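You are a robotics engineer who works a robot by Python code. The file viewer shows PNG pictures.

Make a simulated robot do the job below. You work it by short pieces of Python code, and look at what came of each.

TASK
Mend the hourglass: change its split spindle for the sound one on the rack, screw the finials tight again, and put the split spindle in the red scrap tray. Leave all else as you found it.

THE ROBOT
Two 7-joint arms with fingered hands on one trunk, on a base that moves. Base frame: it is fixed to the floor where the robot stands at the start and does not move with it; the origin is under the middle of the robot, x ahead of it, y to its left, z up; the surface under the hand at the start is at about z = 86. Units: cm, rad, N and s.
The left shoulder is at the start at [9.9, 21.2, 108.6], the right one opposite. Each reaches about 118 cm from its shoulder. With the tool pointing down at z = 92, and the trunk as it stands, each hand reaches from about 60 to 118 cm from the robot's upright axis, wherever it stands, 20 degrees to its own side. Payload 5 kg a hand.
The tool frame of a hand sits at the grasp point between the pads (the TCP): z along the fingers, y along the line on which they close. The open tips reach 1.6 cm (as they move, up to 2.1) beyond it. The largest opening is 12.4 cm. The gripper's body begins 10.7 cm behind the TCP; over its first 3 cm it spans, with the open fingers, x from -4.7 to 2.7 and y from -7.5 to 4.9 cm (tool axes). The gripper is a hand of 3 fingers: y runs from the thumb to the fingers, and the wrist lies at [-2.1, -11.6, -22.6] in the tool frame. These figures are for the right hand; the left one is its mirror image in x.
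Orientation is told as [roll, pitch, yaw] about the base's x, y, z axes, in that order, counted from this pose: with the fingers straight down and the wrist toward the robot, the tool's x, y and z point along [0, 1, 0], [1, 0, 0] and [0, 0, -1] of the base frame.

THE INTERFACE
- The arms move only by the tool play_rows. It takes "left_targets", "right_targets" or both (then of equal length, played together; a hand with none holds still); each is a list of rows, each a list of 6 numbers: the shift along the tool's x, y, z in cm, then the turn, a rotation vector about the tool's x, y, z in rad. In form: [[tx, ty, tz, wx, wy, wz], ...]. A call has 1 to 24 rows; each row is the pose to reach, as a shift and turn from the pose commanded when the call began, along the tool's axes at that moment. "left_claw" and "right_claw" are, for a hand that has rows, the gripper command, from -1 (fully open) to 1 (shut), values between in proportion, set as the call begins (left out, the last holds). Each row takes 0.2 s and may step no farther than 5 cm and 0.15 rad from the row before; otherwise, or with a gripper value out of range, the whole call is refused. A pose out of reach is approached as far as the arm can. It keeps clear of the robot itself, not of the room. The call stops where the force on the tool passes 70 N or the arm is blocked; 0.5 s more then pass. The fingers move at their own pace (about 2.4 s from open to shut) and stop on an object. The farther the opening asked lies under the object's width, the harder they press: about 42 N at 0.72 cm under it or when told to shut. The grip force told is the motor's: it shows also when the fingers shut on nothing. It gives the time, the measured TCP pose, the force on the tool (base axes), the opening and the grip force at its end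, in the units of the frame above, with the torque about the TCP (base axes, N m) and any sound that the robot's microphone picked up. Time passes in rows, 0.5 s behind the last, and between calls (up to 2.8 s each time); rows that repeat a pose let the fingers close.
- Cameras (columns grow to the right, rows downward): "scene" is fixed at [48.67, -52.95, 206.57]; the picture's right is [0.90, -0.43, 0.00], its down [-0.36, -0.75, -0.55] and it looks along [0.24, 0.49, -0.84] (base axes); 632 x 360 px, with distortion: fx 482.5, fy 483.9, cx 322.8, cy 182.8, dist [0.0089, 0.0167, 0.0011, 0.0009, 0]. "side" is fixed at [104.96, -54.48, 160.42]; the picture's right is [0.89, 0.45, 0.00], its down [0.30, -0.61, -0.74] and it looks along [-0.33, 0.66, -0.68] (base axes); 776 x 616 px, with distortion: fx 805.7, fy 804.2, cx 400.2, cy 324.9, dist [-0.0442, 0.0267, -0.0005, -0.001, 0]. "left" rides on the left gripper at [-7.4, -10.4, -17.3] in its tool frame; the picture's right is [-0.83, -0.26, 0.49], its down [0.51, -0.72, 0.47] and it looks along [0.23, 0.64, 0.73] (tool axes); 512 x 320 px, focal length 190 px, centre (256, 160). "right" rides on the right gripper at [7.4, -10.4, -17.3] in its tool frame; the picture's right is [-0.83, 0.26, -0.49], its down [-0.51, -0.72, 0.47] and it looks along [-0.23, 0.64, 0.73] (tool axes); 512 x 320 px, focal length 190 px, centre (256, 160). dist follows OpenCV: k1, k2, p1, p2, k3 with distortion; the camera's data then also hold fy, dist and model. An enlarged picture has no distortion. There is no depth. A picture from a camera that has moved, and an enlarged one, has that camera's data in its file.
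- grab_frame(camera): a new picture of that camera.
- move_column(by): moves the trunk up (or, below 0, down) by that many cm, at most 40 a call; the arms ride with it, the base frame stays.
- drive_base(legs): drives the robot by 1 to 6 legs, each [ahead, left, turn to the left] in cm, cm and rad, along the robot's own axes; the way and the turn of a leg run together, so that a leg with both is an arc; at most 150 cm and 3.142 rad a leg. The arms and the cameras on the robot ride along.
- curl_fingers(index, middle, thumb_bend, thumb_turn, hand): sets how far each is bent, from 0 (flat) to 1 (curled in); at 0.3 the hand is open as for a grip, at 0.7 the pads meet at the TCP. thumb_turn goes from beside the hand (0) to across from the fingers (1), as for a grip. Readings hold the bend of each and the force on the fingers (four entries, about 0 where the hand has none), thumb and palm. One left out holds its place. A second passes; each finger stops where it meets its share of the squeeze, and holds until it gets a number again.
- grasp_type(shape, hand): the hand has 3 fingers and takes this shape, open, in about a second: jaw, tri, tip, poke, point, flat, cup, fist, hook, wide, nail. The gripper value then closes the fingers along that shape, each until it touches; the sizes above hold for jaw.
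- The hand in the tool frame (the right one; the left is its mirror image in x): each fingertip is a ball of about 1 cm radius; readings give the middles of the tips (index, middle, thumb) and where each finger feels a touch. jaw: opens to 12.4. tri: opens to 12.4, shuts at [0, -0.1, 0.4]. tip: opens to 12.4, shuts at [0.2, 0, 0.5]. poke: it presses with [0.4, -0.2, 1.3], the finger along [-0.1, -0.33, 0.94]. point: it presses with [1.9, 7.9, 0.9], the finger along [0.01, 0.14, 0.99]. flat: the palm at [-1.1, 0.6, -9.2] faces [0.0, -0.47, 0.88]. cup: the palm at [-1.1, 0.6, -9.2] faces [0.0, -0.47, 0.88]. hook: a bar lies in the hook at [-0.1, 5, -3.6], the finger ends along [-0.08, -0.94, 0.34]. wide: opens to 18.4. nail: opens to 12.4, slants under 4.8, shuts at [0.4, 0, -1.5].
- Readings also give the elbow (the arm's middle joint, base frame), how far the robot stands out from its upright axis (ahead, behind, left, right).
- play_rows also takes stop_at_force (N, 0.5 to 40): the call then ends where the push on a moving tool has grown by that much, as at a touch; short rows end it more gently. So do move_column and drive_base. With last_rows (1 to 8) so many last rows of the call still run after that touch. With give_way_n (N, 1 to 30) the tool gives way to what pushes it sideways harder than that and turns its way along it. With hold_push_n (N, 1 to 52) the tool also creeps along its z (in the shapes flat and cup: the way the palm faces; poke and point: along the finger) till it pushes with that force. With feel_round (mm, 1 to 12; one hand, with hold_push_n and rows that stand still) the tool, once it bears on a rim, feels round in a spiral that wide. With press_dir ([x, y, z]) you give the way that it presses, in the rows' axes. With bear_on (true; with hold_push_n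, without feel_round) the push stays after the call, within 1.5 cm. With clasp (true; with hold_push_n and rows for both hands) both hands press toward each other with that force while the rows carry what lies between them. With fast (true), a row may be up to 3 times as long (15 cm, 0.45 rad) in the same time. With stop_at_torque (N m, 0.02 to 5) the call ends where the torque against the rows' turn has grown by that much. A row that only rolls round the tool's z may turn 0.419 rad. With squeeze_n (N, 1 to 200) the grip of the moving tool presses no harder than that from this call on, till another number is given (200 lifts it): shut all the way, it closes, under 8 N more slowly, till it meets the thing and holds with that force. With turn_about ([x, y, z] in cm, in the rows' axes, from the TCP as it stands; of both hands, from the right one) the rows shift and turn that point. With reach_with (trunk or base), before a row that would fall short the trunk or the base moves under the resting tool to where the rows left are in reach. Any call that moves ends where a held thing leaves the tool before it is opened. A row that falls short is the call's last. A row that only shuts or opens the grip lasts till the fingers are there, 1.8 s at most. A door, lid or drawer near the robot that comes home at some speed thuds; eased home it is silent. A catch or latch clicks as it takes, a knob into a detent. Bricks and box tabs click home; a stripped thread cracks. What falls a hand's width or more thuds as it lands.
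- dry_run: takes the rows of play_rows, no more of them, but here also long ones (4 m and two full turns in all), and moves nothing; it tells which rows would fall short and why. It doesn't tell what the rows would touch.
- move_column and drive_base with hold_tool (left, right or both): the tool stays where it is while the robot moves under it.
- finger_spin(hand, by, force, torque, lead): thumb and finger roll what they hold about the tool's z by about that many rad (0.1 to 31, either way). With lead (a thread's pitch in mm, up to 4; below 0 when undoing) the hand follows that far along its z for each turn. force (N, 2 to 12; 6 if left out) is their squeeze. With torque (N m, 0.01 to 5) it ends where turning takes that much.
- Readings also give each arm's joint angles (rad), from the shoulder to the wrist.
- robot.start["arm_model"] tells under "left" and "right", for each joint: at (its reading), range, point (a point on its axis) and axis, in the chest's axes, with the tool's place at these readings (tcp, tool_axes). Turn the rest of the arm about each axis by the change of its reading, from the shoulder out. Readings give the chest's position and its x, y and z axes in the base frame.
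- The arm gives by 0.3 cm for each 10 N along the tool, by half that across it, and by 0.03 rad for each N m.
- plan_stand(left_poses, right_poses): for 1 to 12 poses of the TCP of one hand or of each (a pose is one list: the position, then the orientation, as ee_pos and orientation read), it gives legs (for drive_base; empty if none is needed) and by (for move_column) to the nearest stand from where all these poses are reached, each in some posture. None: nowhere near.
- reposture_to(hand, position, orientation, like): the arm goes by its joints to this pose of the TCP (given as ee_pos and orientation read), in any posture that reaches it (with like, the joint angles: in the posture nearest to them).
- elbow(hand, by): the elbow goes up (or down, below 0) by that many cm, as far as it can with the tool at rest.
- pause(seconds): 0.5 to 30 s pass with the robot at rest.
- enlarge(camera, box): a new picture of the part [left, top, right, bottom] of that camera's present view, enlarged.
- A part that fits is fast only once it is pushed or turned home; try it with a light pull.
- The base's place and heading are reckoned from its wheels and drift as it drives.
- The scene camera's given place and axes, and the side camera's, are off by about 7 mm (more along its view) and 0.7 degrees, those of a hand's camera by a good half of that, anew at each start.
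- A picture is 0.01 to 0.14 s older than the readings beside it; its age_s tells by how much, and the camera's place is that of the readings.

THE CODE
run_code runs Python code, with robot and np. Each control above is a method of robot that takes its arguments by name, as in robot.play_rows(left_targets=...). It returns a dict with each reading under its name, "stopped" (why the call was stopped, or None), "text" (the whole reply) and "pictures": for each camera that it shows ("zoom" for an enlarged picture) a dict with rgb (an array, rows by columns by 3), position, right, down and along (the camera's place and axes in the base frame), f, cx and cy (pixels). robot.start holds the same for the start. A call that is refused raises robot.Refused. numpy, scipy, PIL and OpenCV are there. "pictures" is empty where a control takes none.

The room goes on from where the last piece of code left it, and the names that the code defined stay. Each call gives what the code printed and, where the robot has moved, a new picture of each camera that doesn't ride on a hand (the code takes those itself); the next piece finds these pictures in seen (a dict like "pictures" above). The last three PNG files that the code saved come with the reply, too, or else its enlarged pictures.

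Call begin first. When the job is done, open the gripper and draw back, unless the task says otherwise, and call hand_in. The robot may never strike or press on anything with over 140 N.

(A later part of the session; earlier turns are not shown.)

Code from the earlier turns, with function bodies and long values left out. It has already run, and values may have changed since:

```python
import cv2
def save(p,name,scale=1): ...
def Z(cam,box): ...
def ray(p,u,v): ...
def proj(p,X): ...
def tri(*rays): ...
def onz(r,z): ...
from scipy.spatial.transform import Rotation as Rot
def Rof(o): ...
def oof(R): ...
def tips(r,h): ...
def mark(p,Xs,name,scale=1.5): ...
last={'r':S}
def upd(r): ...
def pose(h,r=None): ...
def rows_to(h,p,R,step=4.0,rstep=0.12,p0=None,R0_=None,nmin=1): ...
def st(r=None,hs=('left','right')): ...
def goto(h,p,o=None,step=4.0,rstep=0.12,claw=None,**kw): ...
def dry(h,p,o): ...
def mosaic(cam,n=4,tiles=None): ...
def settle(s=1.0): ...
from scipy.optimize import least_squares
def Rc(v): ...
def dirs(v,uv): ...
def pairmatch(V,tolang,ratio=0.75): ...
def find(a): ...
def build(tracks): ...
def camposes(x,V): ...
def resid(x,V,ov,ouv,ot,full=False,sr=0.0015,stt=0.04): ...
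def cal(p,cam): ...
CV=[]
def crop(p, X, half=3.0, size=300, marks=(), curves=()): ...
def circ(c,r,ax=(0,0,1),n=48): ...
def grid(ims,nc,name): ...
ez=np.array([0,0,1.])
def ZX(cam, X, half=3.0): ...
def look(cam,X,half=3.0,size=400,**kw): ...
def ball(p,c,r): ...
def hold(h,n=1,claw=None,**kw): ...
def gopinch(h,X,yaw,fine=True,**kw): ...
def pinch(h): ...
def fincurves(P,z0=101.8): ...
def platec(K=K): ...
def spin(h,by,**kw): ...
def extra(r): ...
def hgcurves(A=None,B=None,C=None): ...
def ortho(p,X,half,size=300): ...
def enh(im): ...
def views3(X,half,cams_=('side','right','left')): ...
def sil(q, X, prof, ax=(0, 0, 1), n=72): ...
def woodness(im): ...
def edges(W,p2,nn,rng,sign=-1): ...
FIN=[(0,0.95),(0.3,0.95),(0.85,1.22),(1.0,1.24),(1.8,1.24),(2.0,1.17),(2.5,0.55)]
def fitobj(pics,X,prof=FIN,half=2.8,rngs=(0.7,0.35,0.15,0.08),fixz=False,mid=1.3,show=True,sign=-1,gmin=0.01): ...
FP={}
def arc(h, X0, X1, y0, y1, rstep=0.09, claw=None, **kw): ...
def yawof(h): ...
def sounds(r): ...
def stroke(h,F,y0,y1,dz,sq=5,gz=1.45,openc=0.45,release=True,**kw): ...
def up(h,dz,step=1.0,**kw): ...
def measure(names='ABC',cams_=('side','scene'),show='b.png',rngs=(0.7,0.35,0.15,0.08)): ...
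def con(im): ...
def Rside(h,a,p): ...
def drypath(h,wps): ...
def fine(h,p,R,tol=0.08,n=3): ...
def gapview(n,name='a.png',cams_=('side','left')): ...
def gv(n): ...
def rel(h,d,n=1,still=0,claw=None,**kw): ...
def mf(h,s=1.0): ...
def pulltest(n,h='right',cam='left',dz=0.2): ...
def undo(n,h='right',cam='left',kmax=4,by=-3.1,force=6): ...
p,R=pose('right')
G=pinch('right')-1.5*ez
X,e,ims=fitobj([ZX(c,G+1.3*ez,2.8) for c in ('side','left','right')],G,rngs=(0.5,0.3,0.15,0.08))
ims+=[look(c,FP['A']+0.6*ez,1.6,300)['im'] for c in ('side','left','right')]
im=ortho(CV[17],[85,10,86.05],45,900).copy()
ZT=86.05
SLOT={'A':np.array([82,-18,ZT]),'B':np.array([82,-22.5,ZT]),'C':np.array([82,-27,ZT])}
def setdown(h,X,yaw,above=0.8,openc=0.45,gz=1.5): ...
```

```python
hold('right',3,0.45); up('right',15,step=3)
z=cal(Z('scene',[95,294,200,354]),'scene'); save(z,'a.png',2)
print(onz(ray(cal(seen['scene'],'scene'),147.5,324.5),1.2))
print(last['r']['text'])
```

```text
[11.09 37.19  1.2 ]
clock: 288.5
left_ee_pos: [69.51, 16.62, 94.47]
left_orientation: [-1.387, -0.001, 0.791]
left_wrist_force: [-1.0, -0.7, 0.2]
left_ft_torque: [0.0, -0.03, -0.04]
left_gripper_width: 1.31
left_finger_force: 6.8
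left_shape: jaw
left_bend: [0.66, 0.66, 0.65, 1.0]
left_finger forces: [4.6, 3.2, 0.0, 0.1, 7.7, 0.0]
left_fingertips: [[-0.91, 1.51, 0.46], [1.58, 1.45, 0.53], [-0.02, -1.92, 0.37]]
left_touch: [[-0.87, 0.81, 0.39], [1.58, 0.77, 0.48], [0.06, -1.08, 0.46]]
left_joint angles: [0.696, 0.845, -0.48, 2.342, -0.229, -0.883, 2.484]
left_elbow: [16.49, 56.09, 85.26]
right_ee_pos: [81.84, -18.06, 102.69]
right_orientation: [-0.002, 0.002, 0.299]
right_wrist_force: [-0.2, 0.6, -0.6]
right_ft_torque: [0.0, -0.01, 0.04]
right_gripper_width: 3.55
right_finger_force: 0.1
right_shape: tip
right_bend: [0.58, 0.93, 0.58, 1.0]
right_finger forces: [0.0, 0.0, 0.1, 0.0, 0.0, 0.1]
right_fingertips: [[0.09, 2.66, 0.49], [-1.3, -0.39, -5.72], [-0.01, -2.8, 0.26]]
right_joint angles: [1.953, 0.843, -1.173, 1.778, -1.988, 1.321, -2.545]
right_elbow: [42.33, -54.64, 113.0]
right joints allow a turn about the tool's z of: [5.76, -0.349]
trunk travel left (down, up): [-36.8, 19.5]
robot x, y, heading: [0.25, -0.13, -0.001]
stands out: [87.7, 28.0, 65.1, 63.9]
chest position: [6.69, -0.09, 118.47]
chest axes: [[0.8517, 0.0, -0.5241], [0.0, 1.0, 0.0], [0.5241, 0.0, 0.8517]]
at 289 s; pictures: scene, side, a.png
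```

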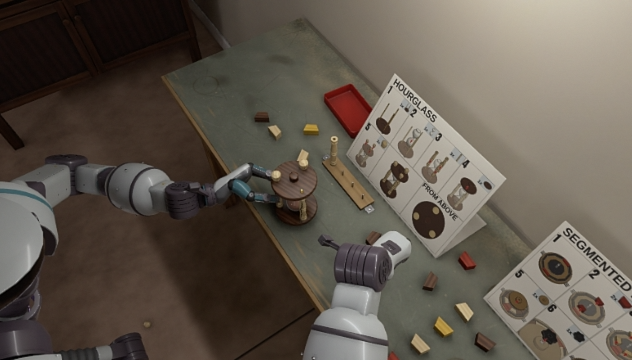

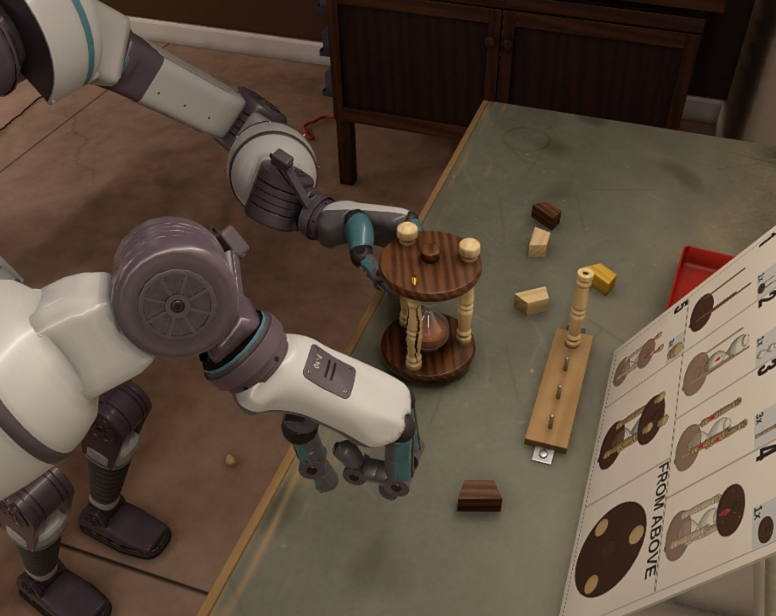

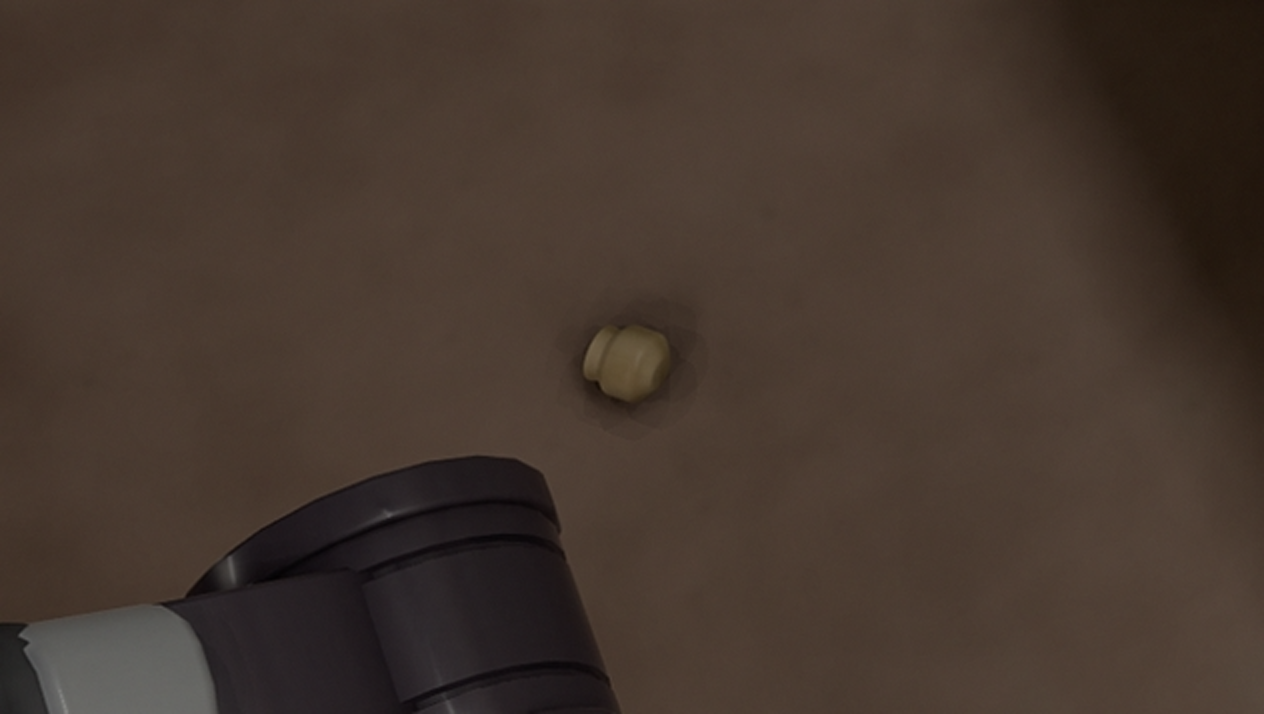

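```python
FL=np.array([11.09,37.19,1.2])
def fitpose(pics,Xc,ax,prof=FIN,mid=1.3,half=2.8,rngs=(0.7,0.35,0.15,0.08),gmin=0.01,prior=0.02,fixz=False):
    # centre and axis of a turned part from its outlines
    Xc=np.array(Xc,float); ax=np.array(ax,float); ax/=np.linalg.norm(ax)
    qs=[crop(p,Xc,half,300) for p in pics]; Ws=[woodness(q['raw']) for q in qs]; k=150/half
    for rg in rngs:
        obs=[]
        for q,W in zip(qs,Ws):
            P3,p2,nn=sil(q,Xc-mid*ax,prof,ax); d,g=edges(W,p2,nn,rg*k); ok=g>gmin
            obs.append((q,P3[ok]-Xc,(p2+d[:,None]*nn)[ok],nn[ok]))
        def f(dx):
            Q=Rot.from_rotvec(dx[3:]).as_matrix(); D=dx[:3]*([1,1,0] if fixz else 1)
            return np.concatenate([((np.atleast_2d(proj(q,P3@Q.T+Xc+D))-e)*nn).sum(1)/k for q,P3,e,nn in obs if len(P3)>1]+[dx*prior,[dx[3:]@ax*10]])
        s=least_squares(f,np.zeros(6),loss='cauchy',f_scale=max(rg/8,0.02)); Xc=Xc+s.x[:3]*([1,1,0] if fixz else 1); ax=Rot.from_rotvec(s.x[3:]).apply(ax)
    ims=[]
    for q in qs:
        im=q['raw'].copy()
        for u,v in sil(q,Xc-mid*ax,prof,ax)[1]: cv2.circle(im,(int(u),int(v)),1,(0,255,255),-1)
        ims.append(im)
    return Xc,ax,np.median(np.abs(s.fun)),ims
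zz=[ZX(c,FL,3) for c in ('scene','side')]
FL,AX,e,ims=fitpose(zz,FL,[0.8,-0.6,0],rngs=(1.0,0.7,0.5,0.3,0.15,0.1)); print(FL,AX,e)
grid(ims+[crop(z,FL,2.8,300)['raw'] for z in zz],4,'a.png')
sd=cal(seen['side'],'side')
for n,(u,v) in {'Ltoe':(168,540),'Ltoe2':(150,558),'Lheel':(82,530),'Rtoe':(108,603),'leg':(348,183)}.items(): print(n,onz(ray(sd,u,v),1))
for yaw in (0,0.9,-0.65,-2.2,2.5):
    r=robot.plan_stand(left_poses=[[FL[0],FL[1],1.7,0,0,yaw],[FL[0],FL[1],15,0,0,yaw]]); print(yaw,r['text'])
```

```text
[11.15 37.29  1.27] [ 0.71 -0.7  -0.08] 0.02111727808666762
Ltoe [11.45 12.36  1.  ]
Ltoe2 [10.81  6.81  1.  ]
Lheel [-7.95  5.42  1.  ]
Rtoe [ 9.88 -5.94  1.  ]
leg [-25.42 160.96   1.  ]
0 legs: []
by: -30.0
0.9 legs: []
by: -20.0
-0.65 legs: []
by: -30.0
-2.2 legs: []
by: -30.0
2.5 legs: []
by: -20.0
at 289 s; pictures: scene, side, a.png
```

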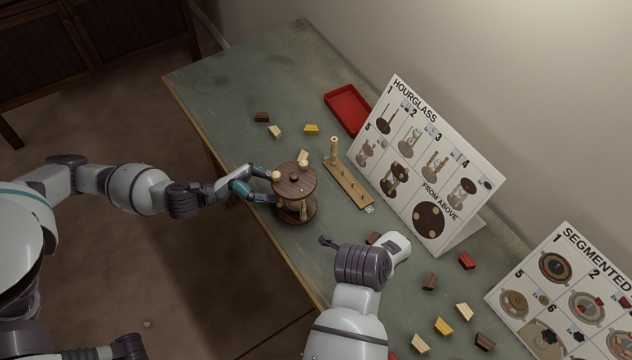

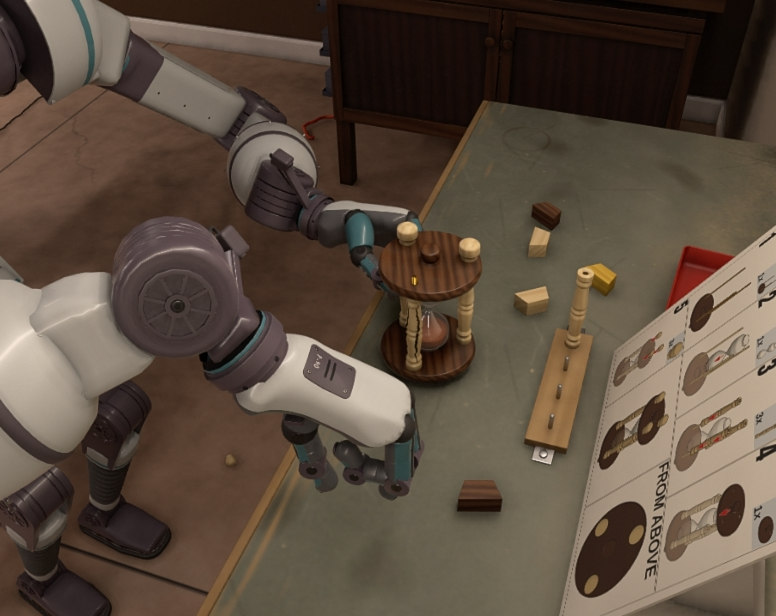

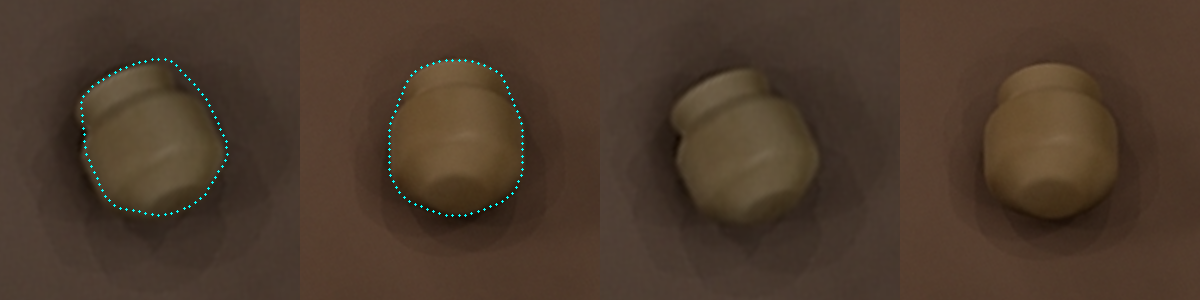

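```python
class Halt(Exception): pass
def chk(r):
    if r['stopped']: raise Halt(r['stopped'])
    return r
goto('right',[74,-12,113],[0,0,0.2]); settle()
FP['B']=np.array([69.7,16.3,101.85])
zz=measure('BC',('side','scene'),rngs=(0.5,0.3,0.15,0.08))
chk(gopinch('right',FP['C']+9*ez,-0.5,step=3,fine=False)); gopinch('right',FP['C']+4.5*ez,-0.5,step=1.5); gopinch('right',FP['C']+1.45*ez,-0.5,step=0.8,stop_at_force=4); st(); print(pinch('right'))
T=tips(last['r'],'right')
grid([look(c,FP['C']+1.3*ez,4,400,curves=fincurves(FP['C']),marks=T) for c in ('side','right','left')],3,'a.png')
```

```text
B [ 69.61  16.27 101.86] 0.013
C [ 77.57  16.61 101.86] 0.012
K [ 73.74  14.17 101.89] ang [np.float64(-86.1), np.float64(153.1), np.float64(32.5)]
left p [69.5, 16.63, 94.44] o [-1.387, -0.001, 0.791] F [-0.4, -0.5, -1.4] T [0.02, -0.02, -0.03] w 1.37 gf 6.8 ff [4.5, 2.8, 0.1, 0.0, 7.2, 0.0]
right p [77.56, 16.46, 103.69] o [-0.002, 0.002, -0.495] F [0.2, 0.5, 0.4] T [0.04, 0.0, 0.03] w 3.53 gf 0.0 ff [0.0, 0.1, 0.0, 0.0, 0.0, 0.0]
[ 77.52  16.53 103.32]
at 304 s; pictures: scene, side, b.png, a.png
```

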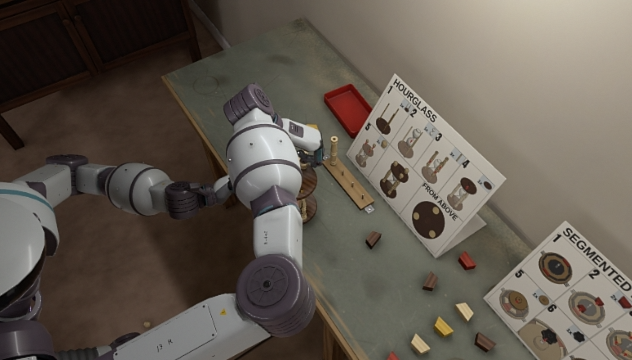

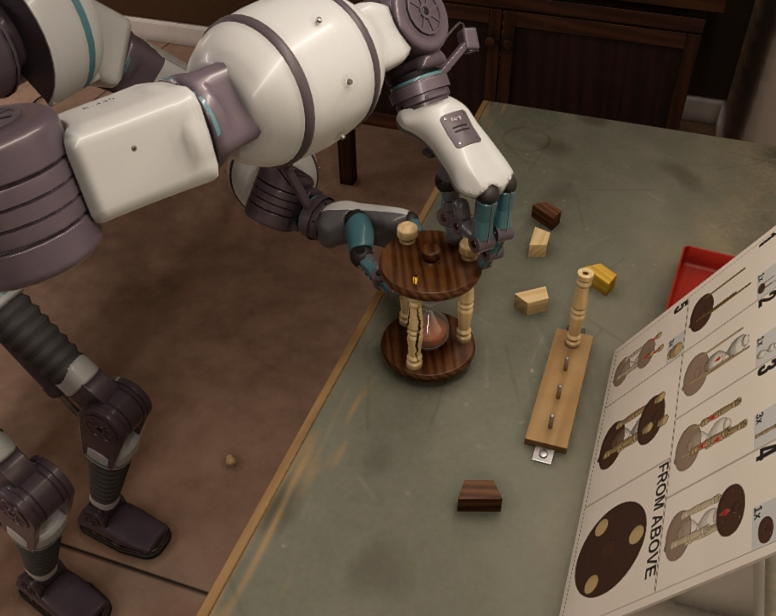

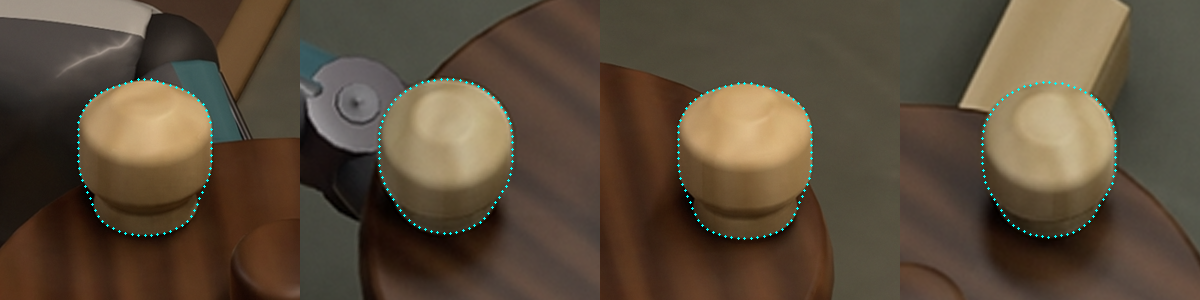

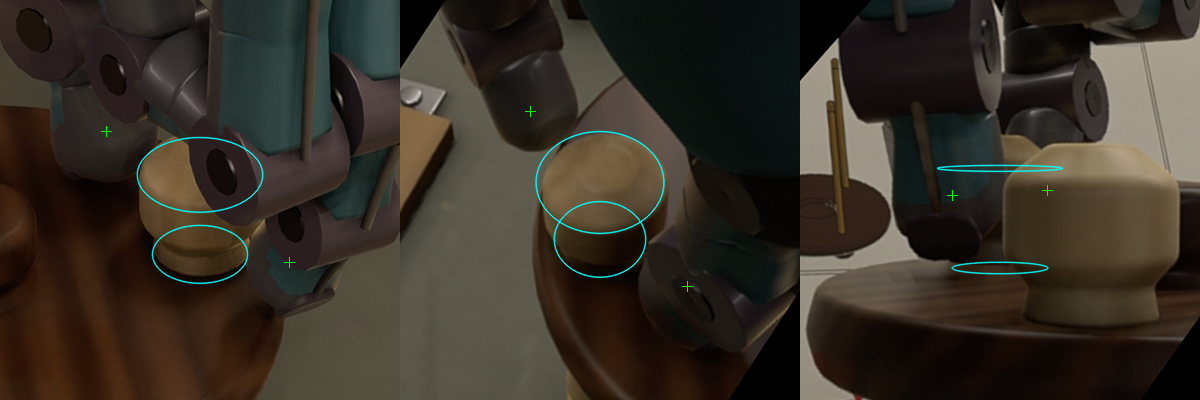

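```python
print(mf('left',2),last['r']['left_ft_torque'],mf('right',1))
zz=ZX('side',FP['B']+1.3*ez,2.8); X,e,ims=fitobj([zz,ZX('scene',FP['B']+1.3*ez,2.8),ZX('left',FP['B']+1.3*ez,2.8)],FP['B'],rngs=(0.4,0.2,0.1)); print(X)
Kc=(FP['B']+FP['C']+FP['A'])/3*[1,1,0]
cur=hgcurves(FP['A']*[1,1,0],FP['B']*[1,1,0],FP['C']*[1,1,0])
grid(ims,3,'b.png')
grid([look(c,Kc+91*ez,8,600,curves=cur) for c in ('side','left')],2,'a.png')
```

```text
[-0.37 -0.05 -1.77] [0.01, -0.06, -0.01] [ 0.07 -0.11 -0.17]
[ 69.63  16.21 102.  ]
at 307 s; pictures: scene, side, b.png, a.png
```

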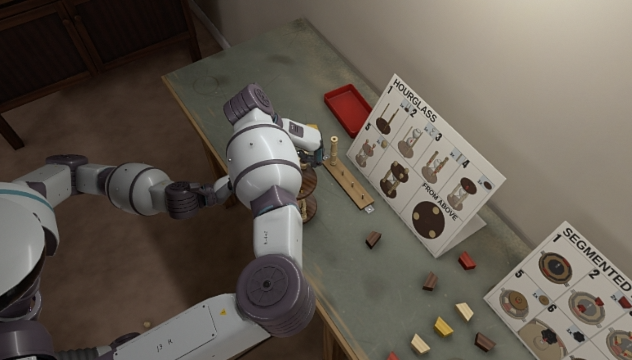

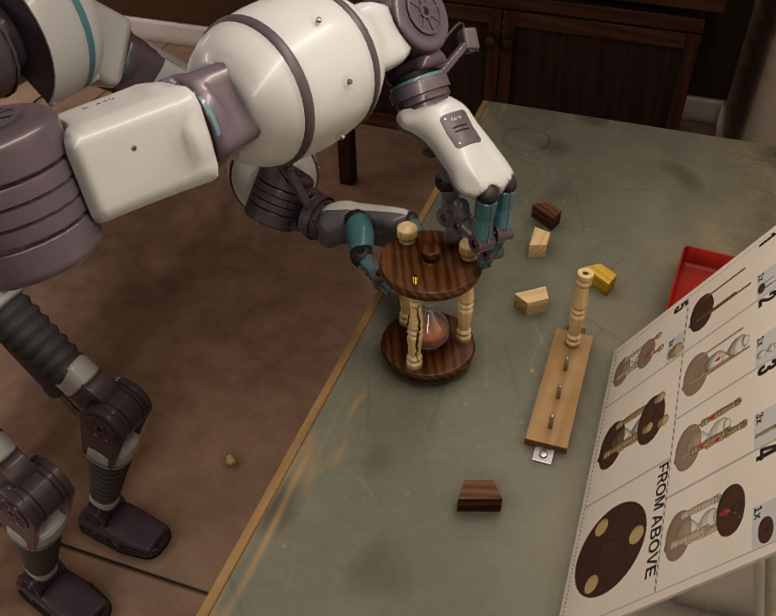

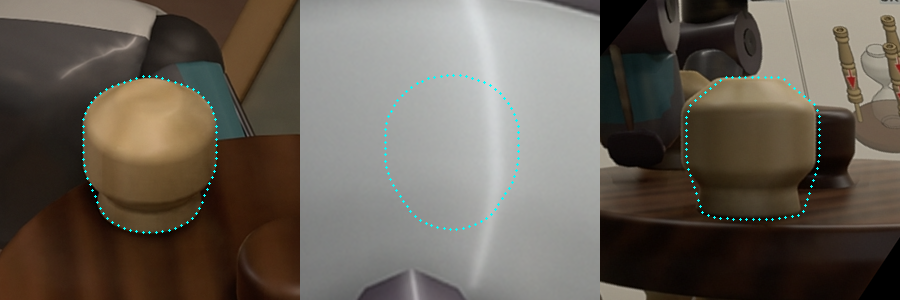

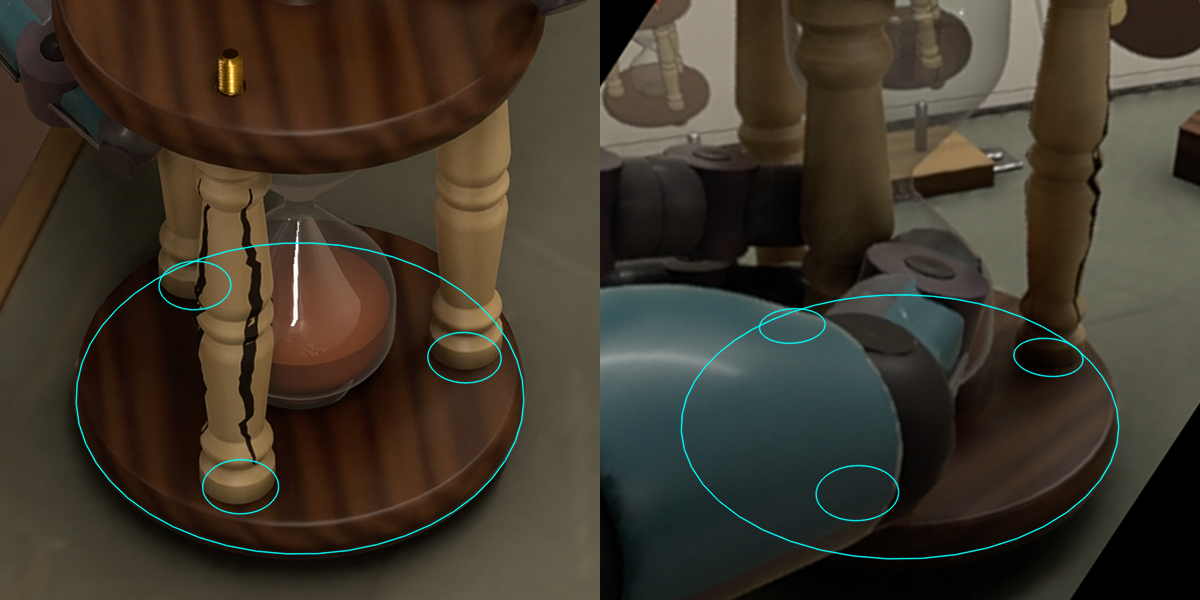

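```python
def seat(target=2.0,h='left',n=4):
    for i in range(n):
        f=mf(h,0.7); 
        if abs(f[2]-target)<1.0: break
        rel(h,[0,0,float(np.clip((f[2]-target)*0.035,-0.15,0.15))],1,1)
    print('seat',f,pose(h)[0])
seat()
X,ims=gapview('C',cams_=('side','right'))
for tq in (0.02,0.04):
    r=spin('right',-0.5,force=7,torque=tq); print(r['right_joint angles'])
grid(ims+gapview('C',cams_=('side','right'))[1],4,'a.png')
```

```text
seat [0.08 0.12 3.  ] [69.39 16.82 94.4 ]
C [ 77.48  16.67 101.95] 0.029
['fingers rolled: -0.279', 'strokes: 1', 'stopped: the twist at the wrist rose to the torque asked for'] 316.6
right p [77.53, 16.45, 103.72] o [-0.002, 0.0, -0.495] F [0.3, 0.0, 0.5] T [-0.04, -0.01, -0.02] w 2.69 gf 0.0 ff [0.0, 0.0, 0.0, 0.1, 0.1, 0.1]
STOPPED: the twist at the wrist rose to the torque asked for
[[0.7, 2.2, 0.53], [-1.24, -0.43, -5.85], [-0.49, -2.74, 0.44]]
[2.344, 0.106, -1.648, 1.515, -1.965, 1.731, -1.29]
['fingers rolled: -0.314', 'strokes: 1', 'stopped: the twist at the wrist rose to the torque asked for'] 322.0
right p [77.53, 16.45, 103.72] o [-0.002, 0.0, -0.495] F [0.0, 0.4, -0.1] T [0.02, 0.01, 0.01] w 2.72 gf 0.0 ff [0.0, 0.0, 0.0, 0.0, 0.1, 0.0]
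STOPPED: the twist at the wrist rose to the torque asked for
[[0.59, 2.25, 0.46], [-1.24, -0.43, -5.85], [-0.42, -2.67, 0.34]]
[2.344, 0.106, -1.648, 1.515, -1.965, 1.731, -1.29]
C [ 77.5   16.6  102.02] 0.03
at 322 s; pictures: scene, side, a.png
```

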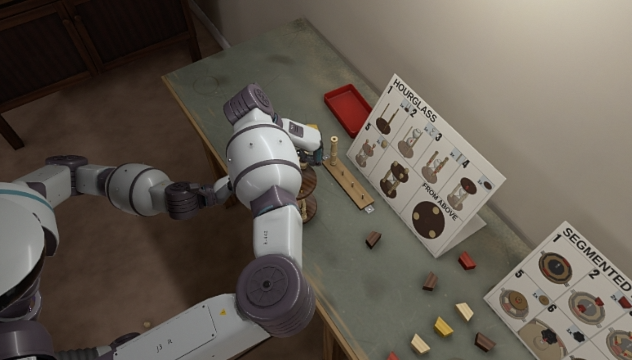

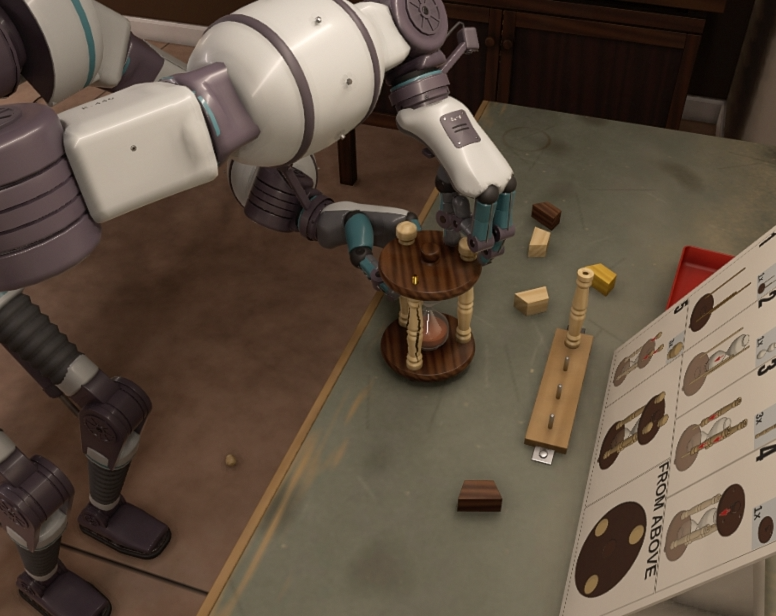

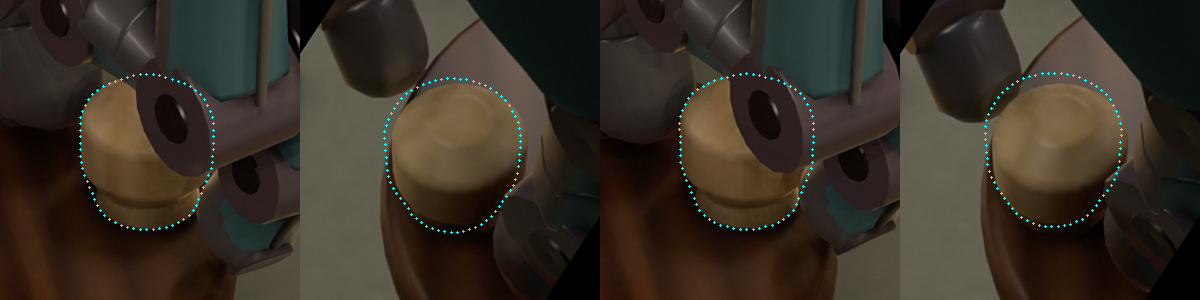

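```python
ims=[look('side',FP['C']+1.3*ez,1.8,300)['im']]
for tq in (0.04,0.06,0.08):
    r=spin('right',-0.6,force=7,torque=tq); ims.append(look('side',FP['C']+1.3*ez,1.8,300)['im'])
    if not r['stopped']: break
grid(ims,4,'a.png'); st(hs=['left'])
```

```text
['fingers rolled: -0.576', 'strokes: 3'] 331.2
right p [77.59, 16.42, 103.73] o [-0.002, 0.0, -0.495] F [-0.7, 1.1, -0.3] T [0.02, -0.04, 0.02] w 3.0 gf 0.0 ff [0.0, 0.0, 0.1, 0.0, 0.0, 0.0]
[[0.33, 2.32, 0.49], [-1.35, -0.41, -5.87], [-0.09, -2.68, 0.41]]
left p [69.48, 16.57, 94.37] o [-1.389, -0.001, 0.791] F [1.1, 0.1, 2.6] T [0.01, -0.02, 0.0] w 1.35 gf 7.2 ff [4.8, 2.7, 0.0, 0.1, 6.8, 0.1]
at 331 s; pictures: scene, side, a.png
```

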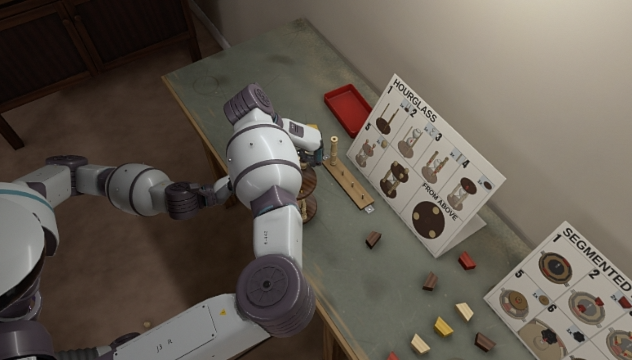

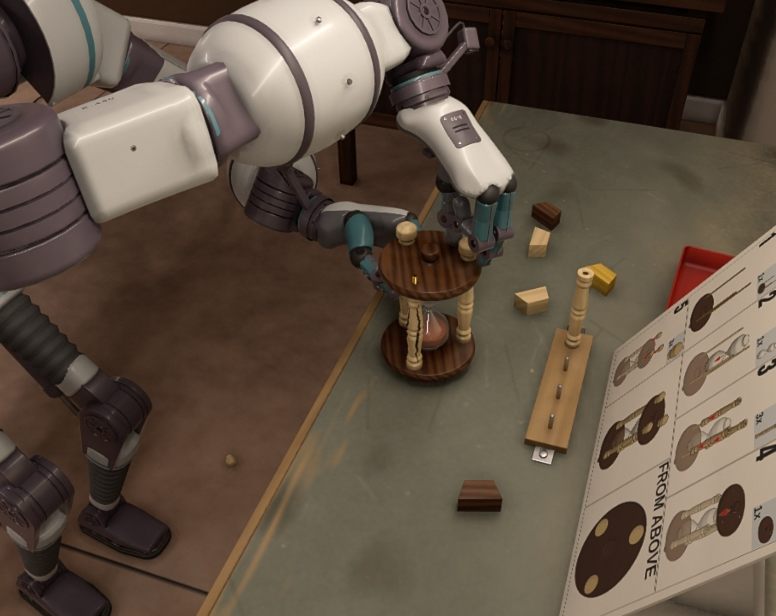

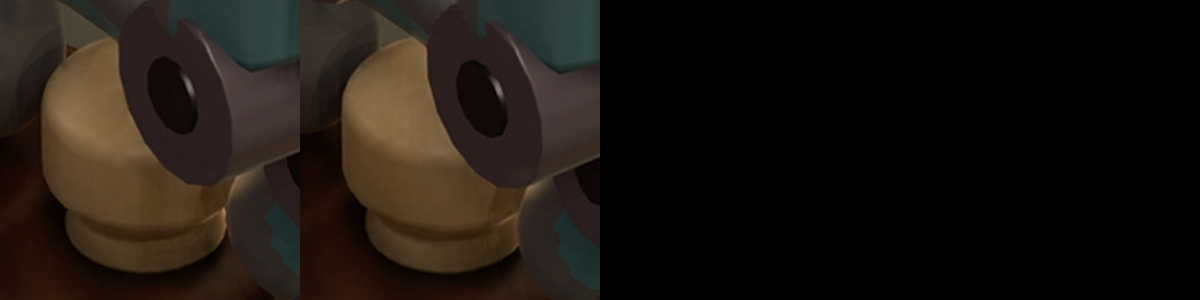

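```python
def unspin(n,N=5,by=-4.2,h='right',force=6,cams_=('side',)):
    ims=[]
    for k in range(N):
        r=spin(h,by,force=force)
        ims.append(look(cams_[0],FP[n]+1.3*ez,2.2,300,curves=[circ(FP[n],0.95)])['im'])
        if r['stopped']: break
        if k%2==0 and k<N-1: rel(h,[0,0,0.13],1,1)
    grid(ims,5,'a.png'); st(hs=['left'])
unspin('C')
```

```text
['fingers rolled: -4.171', 'strokes: 7'] 348.1
right p [77.59, 16.42, 103.73] o [-0.002, 0.0, -0.495] F [-0.3, 0.5, 0.1] T [0.01, 0.01, -0.02] w 2.72 gf 0.0 ff [0.1, 0.0, 0.0, 0.1, 0.4, 0.0]
[[0.41, 2.2, 0.48], [-1.16, -0.36, -6.03], [-0.16, -2.64, 0.39]]
['fingers rolled: -4.224', 'strokes: 5'] 362.1
right p [77.48, 16.44, 103.9] o [-0.002, 0.002, -0.495] F [0.6, -0.6, -0.3] T [-0.01, 0.01, -0.01] w 2.38 gf 0.0 ff [0.0, 0.1, 0.0, 0.0, 0.0, 0.0]
[[0.63, 1.71, 0.58], [-1.24, -0.33, -5.67], [-0.31, -2.9, 0.42]]
['fingers rolled: 0.0', 'strokes: 0', 'stopped: thumb and finger are shut, and hold nothing between them'] 364.7
right p [77.54, 16.54, 104.05] o [-0.002, 0.0, -0.496] F [2.0, -0.5, 3.0] T [-0.03, -0.04, 0.02] w 0.01 gf 5.3 ff [0.0, 0.1, 0.0, 0.0, 0.0, 0.1]
STOPPED: thumb and finger are shut, and hold nothing between them
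[[0.35, 0.75, 0.63], [-1.16, -0.43, -5.96], [-0.01, -1.26, 0.34]]
left p [69.35, 16.65, 94.43] o [-1.388, 0.002, 0.794] F [0.2, -0.6, 1.8] T [0.03, 0.05, 0.02] w 0.09 gf 7.2 ff [1.8, 4.6, 0.0, 0.0, 3.4, 0.0]
STOPPED: thumb and finger are shut, and hold nothing between them
at 365 s; pictures: scene, side, a.png
```

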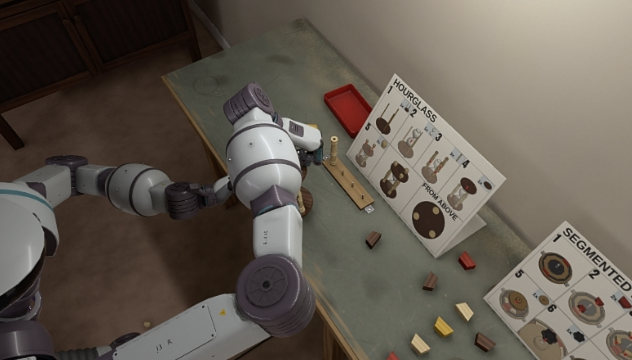

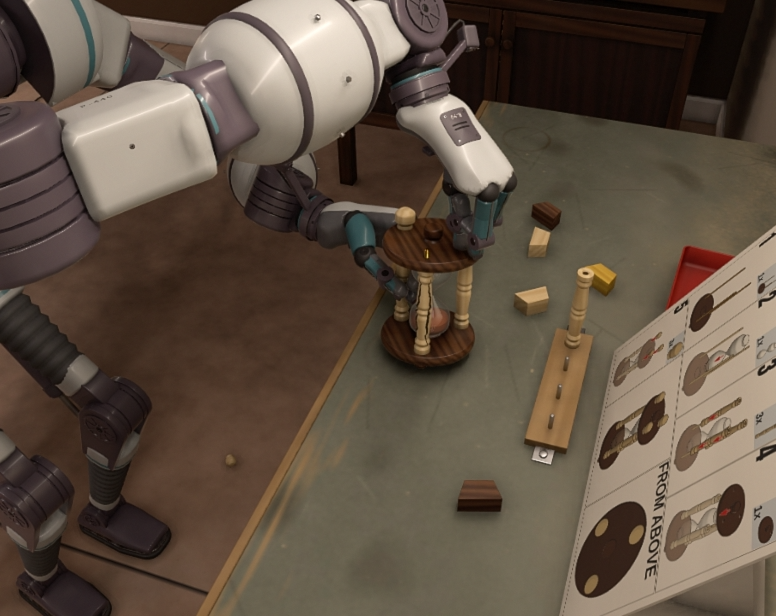

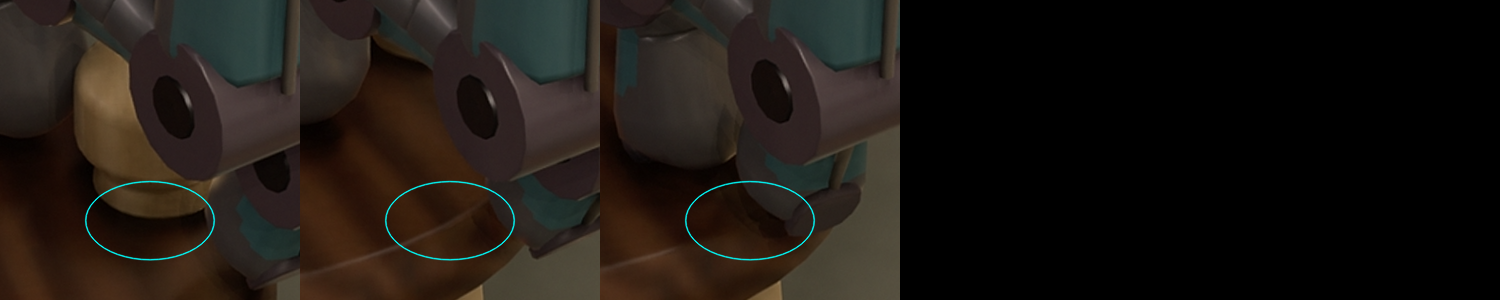

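```python
print(last['r']['text'])
Kc=np.array([73.5,16,95])
grid([look(c,Kc,12,700) for c in ('side','left','right','scene')],2,'a.png')
```

```text
clock: 364.7
left_ee_pos: [69.35, 16.65, 94.43]
left_orientation: [-1.388, 0.002, 0.794]
left_wrist_force: [0.2, -0.6, 1.8]
left_mean force: [0.35, 0.18, 2.35]
left_ft_torque: [0.03, 0.05, 0.02]
left_gripper_width: 0.09
left_finger_force: 7.2
left_shape: jaw
left_bend: [0.71, 0.71, 0.69, 1.0]
left_finger forces: [1.8, 4.6, 0.0, 0.0, 3.4, 0.0]
left_fingertips: [[-0.77, 0.87, 0.38], [1.6, 0.59, 0.44], [0.08, -0.96, 0.3]]
left_touch: [[-0.91, 1.05, -1.76], [1.98, 0.73, 0.44], [0.14, -0.85, -1.26]]
left_joint angles: [0.698, 0.843, -0.476, 2.346, -0.227, -0.888, 2.48]
left_elbow: [16.25, 55.58, 84.8]
right_ee_pos: [77.54, 16.54, 104.05]
right_orientation: [-0.002, 0.0, -0.496]
right_wrist_force: [2.0, -0.5, 3.0]
right_mean force: [1.86, -0.33, 2.04]
right_ft_torque: [-0.03, -0.04, 0.02]
right_gripper_width: 0.01
right_finger_force: 5.3
right_shape: tip
right_bend: [0.66, 0.94, 0.7, 1.0]
right_finger forces: [0.0, 0.1, 0.0, 0.0, 0.0, 0.1]
right_fingertips: [[0.35, 0.75, 0.63], [-1.16, -0.43, -5.96], [-0.01, -1.26, 0.34]]
right_joint angles: [2.347, 0.106, -1.646, 1.515, -1.965, 1.733, -1.292]
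right_elbow: [55.15, -22.8, 127.37]
trunk travel left (down, up): [-36.8, 19.5]
robot x, y, heading: [0.25, -0.13, -0.001]
stands out: [83.3, 28.1, 65.1, 29.7]
chest position: [6.62, 0.06, 118.25]
chest axes: [[0.8503, 0.0, -0.5262], [0.0, 1.0, 0.0001], [0.5262, -0.0001, 0.8503]]
fingers rolled: 0.0
strokes: 0
stopped: thumb and finger are shut, and hold nothing between them
at 365 s; pictures: a.png
```

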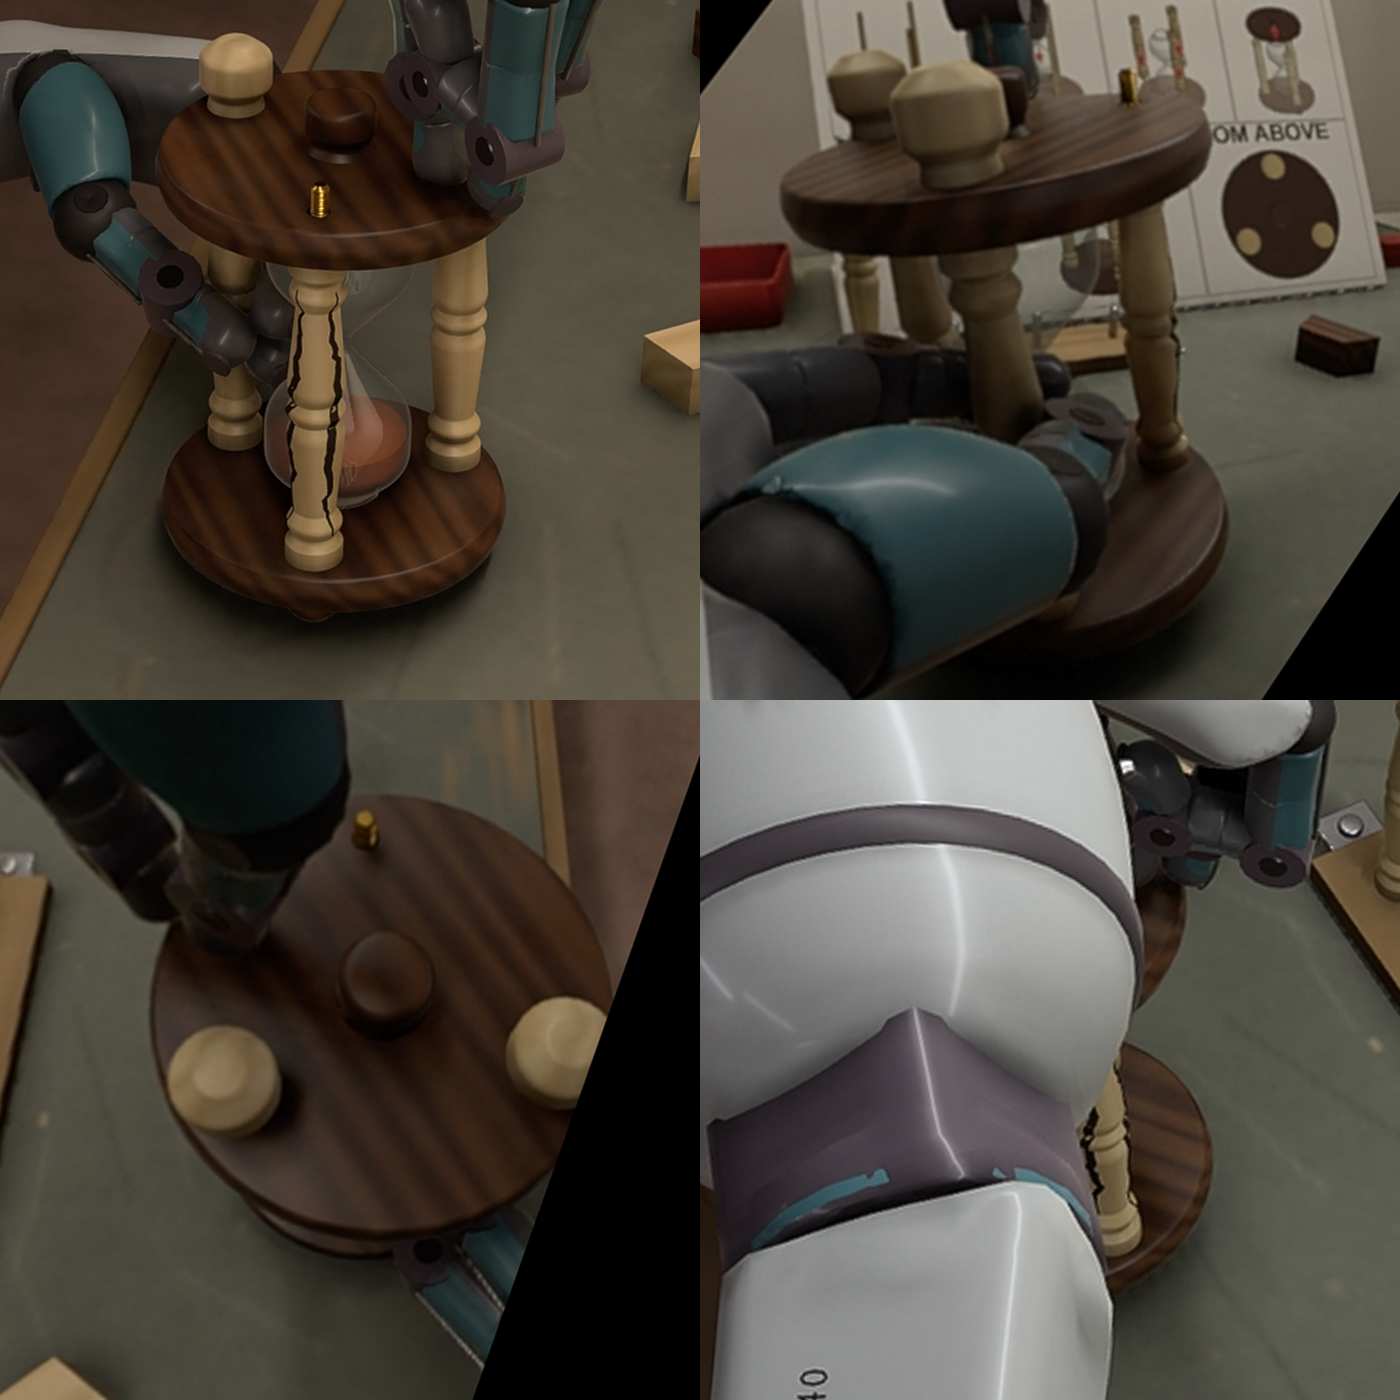

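```python
Q={c:look(c,Kc,12,700) for c in ('side','left','right')}
def T3(**k): return tri(*[ray(Q[c],*uv) for c,uv in k.items()])
rodA,e=T3(side=(321,187),left=(1128-700,70),right=(366,817-700)); print('rodA tip',rodA,e)
fB,e=T3(side=(236,42),left=(948-700,66),right=(572,1057-700)); print('B top',fB,e)
fC,e=T3(left=(866-700,54),right=(218,1077-700)); print('C top',fC,e)
n=np.cross(fC-rodA,fB-rodA); n/=np.linalg.norm(n); n*=np.sign(n[2])
rA=rodA+1.45*n
n=np.cross(fC-rA,fB-rA); n/=np.linalg.norm(n); n*=np.sign(n[2]); print('axis',n,np.degrees(np.arccos(n[2])))
print('sides',np.linalg.norm(fB-fC),np.linalg.norm(fB-rA),np.linalg.norm(rA-fC))
for nm,P in (('A',rA),('B',fB),('C',fC)): print('foot',nm,P-n*(104.3-86.05))
print('CoM',(rA+fB+fC)/3-n*(104.3-94.0))
print(tips(last['r'],'right'),tips(last['r'],'left'))
```

```text
rodA tip [ 73.57  13.49 103.9 ] [0.12, 0.12, 0.09]
B top [ 67.86  19.37 104.16] [0.08, 0.21, 0.21]
C top [ 75.52  21.41 104.38] [0.05, 0.05]
axis [-0.06  0.13  0.99] 8.588219443910118
sides 7.924451093225654 8.330983547280832 8.292044884392373
foot A [74.72 10.95 87.3 ]
foot B [69.03 16.91 86.12]
foot C [76.69 18.95 86.33]
CoM [72.97 16.68 94.44]
[[ 78.37  16.49 103.42]
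 [ 76.62  15.73 110.01]
 [ 76.43  17.13 103.71]] [[70.33 16.91 95.12]
 [69.86 16.97 92.78]
 [68.88 15.77 94.3 ]]
at 365 s; pictures: 785_zoom.png, 787_zoom.png, 789_zoom.png
```

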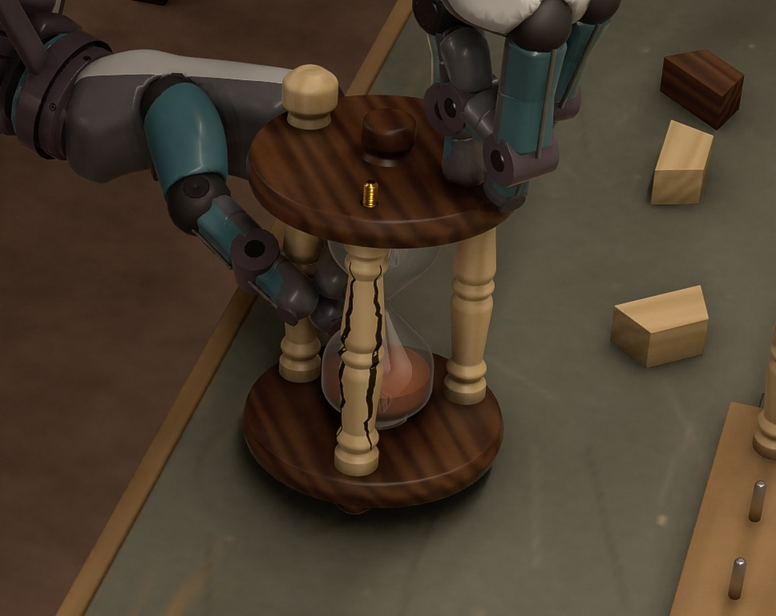

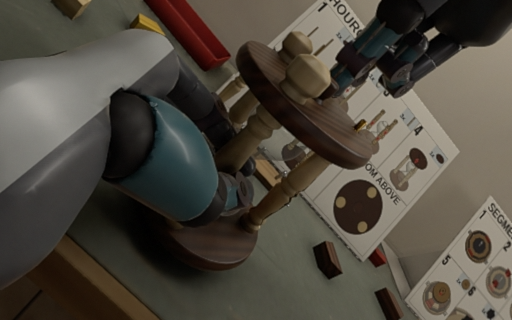

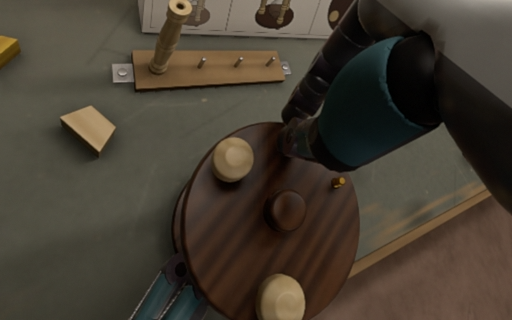

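```python
rel('right',[0,0,1.0],8,1); st()
rel('right',[0,0,6.0],6,1); st()
Q={c:look(c,Kc,12,700) for c in ('side','left')}
grid(list(Q.values()),2,'a.png'); print(last['r']['left_touch'],last['r']['left_fingertips'])
```

```text
left p [69.41, 16.63, 94.41] o [-1.387, -0.002, 0.792] F [0.7, -0.7, 3.1] T [0.02, 0.07, 0.04] w 0.09 gf 6.9 ff [5.4, 5.6, 0.0, 0.1, 5.4, 0.0]
right p [77.43, 16.38, 104.91] o [-0.003, 0.001, -0.496] F [-0.1, -0.2, -0.4] T [0.02, -0.02, 0.02] w 0.01 gf 4.5 ff [0.1, 0.0, 0.0, 0.1, 0.0, 0.0]
left p [69.38, 16.64, 94.41] o [-1.387, 0.0, 0.792] F [0.4, -0.9, 2.6] T [0.04, 0.13, 0.01] w 0.0 gf 6.8 ff [6.2, 5.8, 0.1, 0.0, 5.6, 0.0]
right p [77.38, 16.27, 110.77] o [-0.002, 0.002, -0.495] F [0.0, 0.6, -0.2] T [-0.01, -0.01, 0.02] w 0.01 gf 5.0 ff [0.0, 0.0, 0.1, 0.1, 0.0, 0.0]
[[-0.99, 0.91, -1.75], [1.97, 0.99, 0.71], [0.11, -0.86, -1.17]] [[-0.82, 0.58, 0.44], [1.62, 0.63, 0.45], [-0.06, -1.08, 0.25]]
at 368 s; pictures: scene, side, a.png
```

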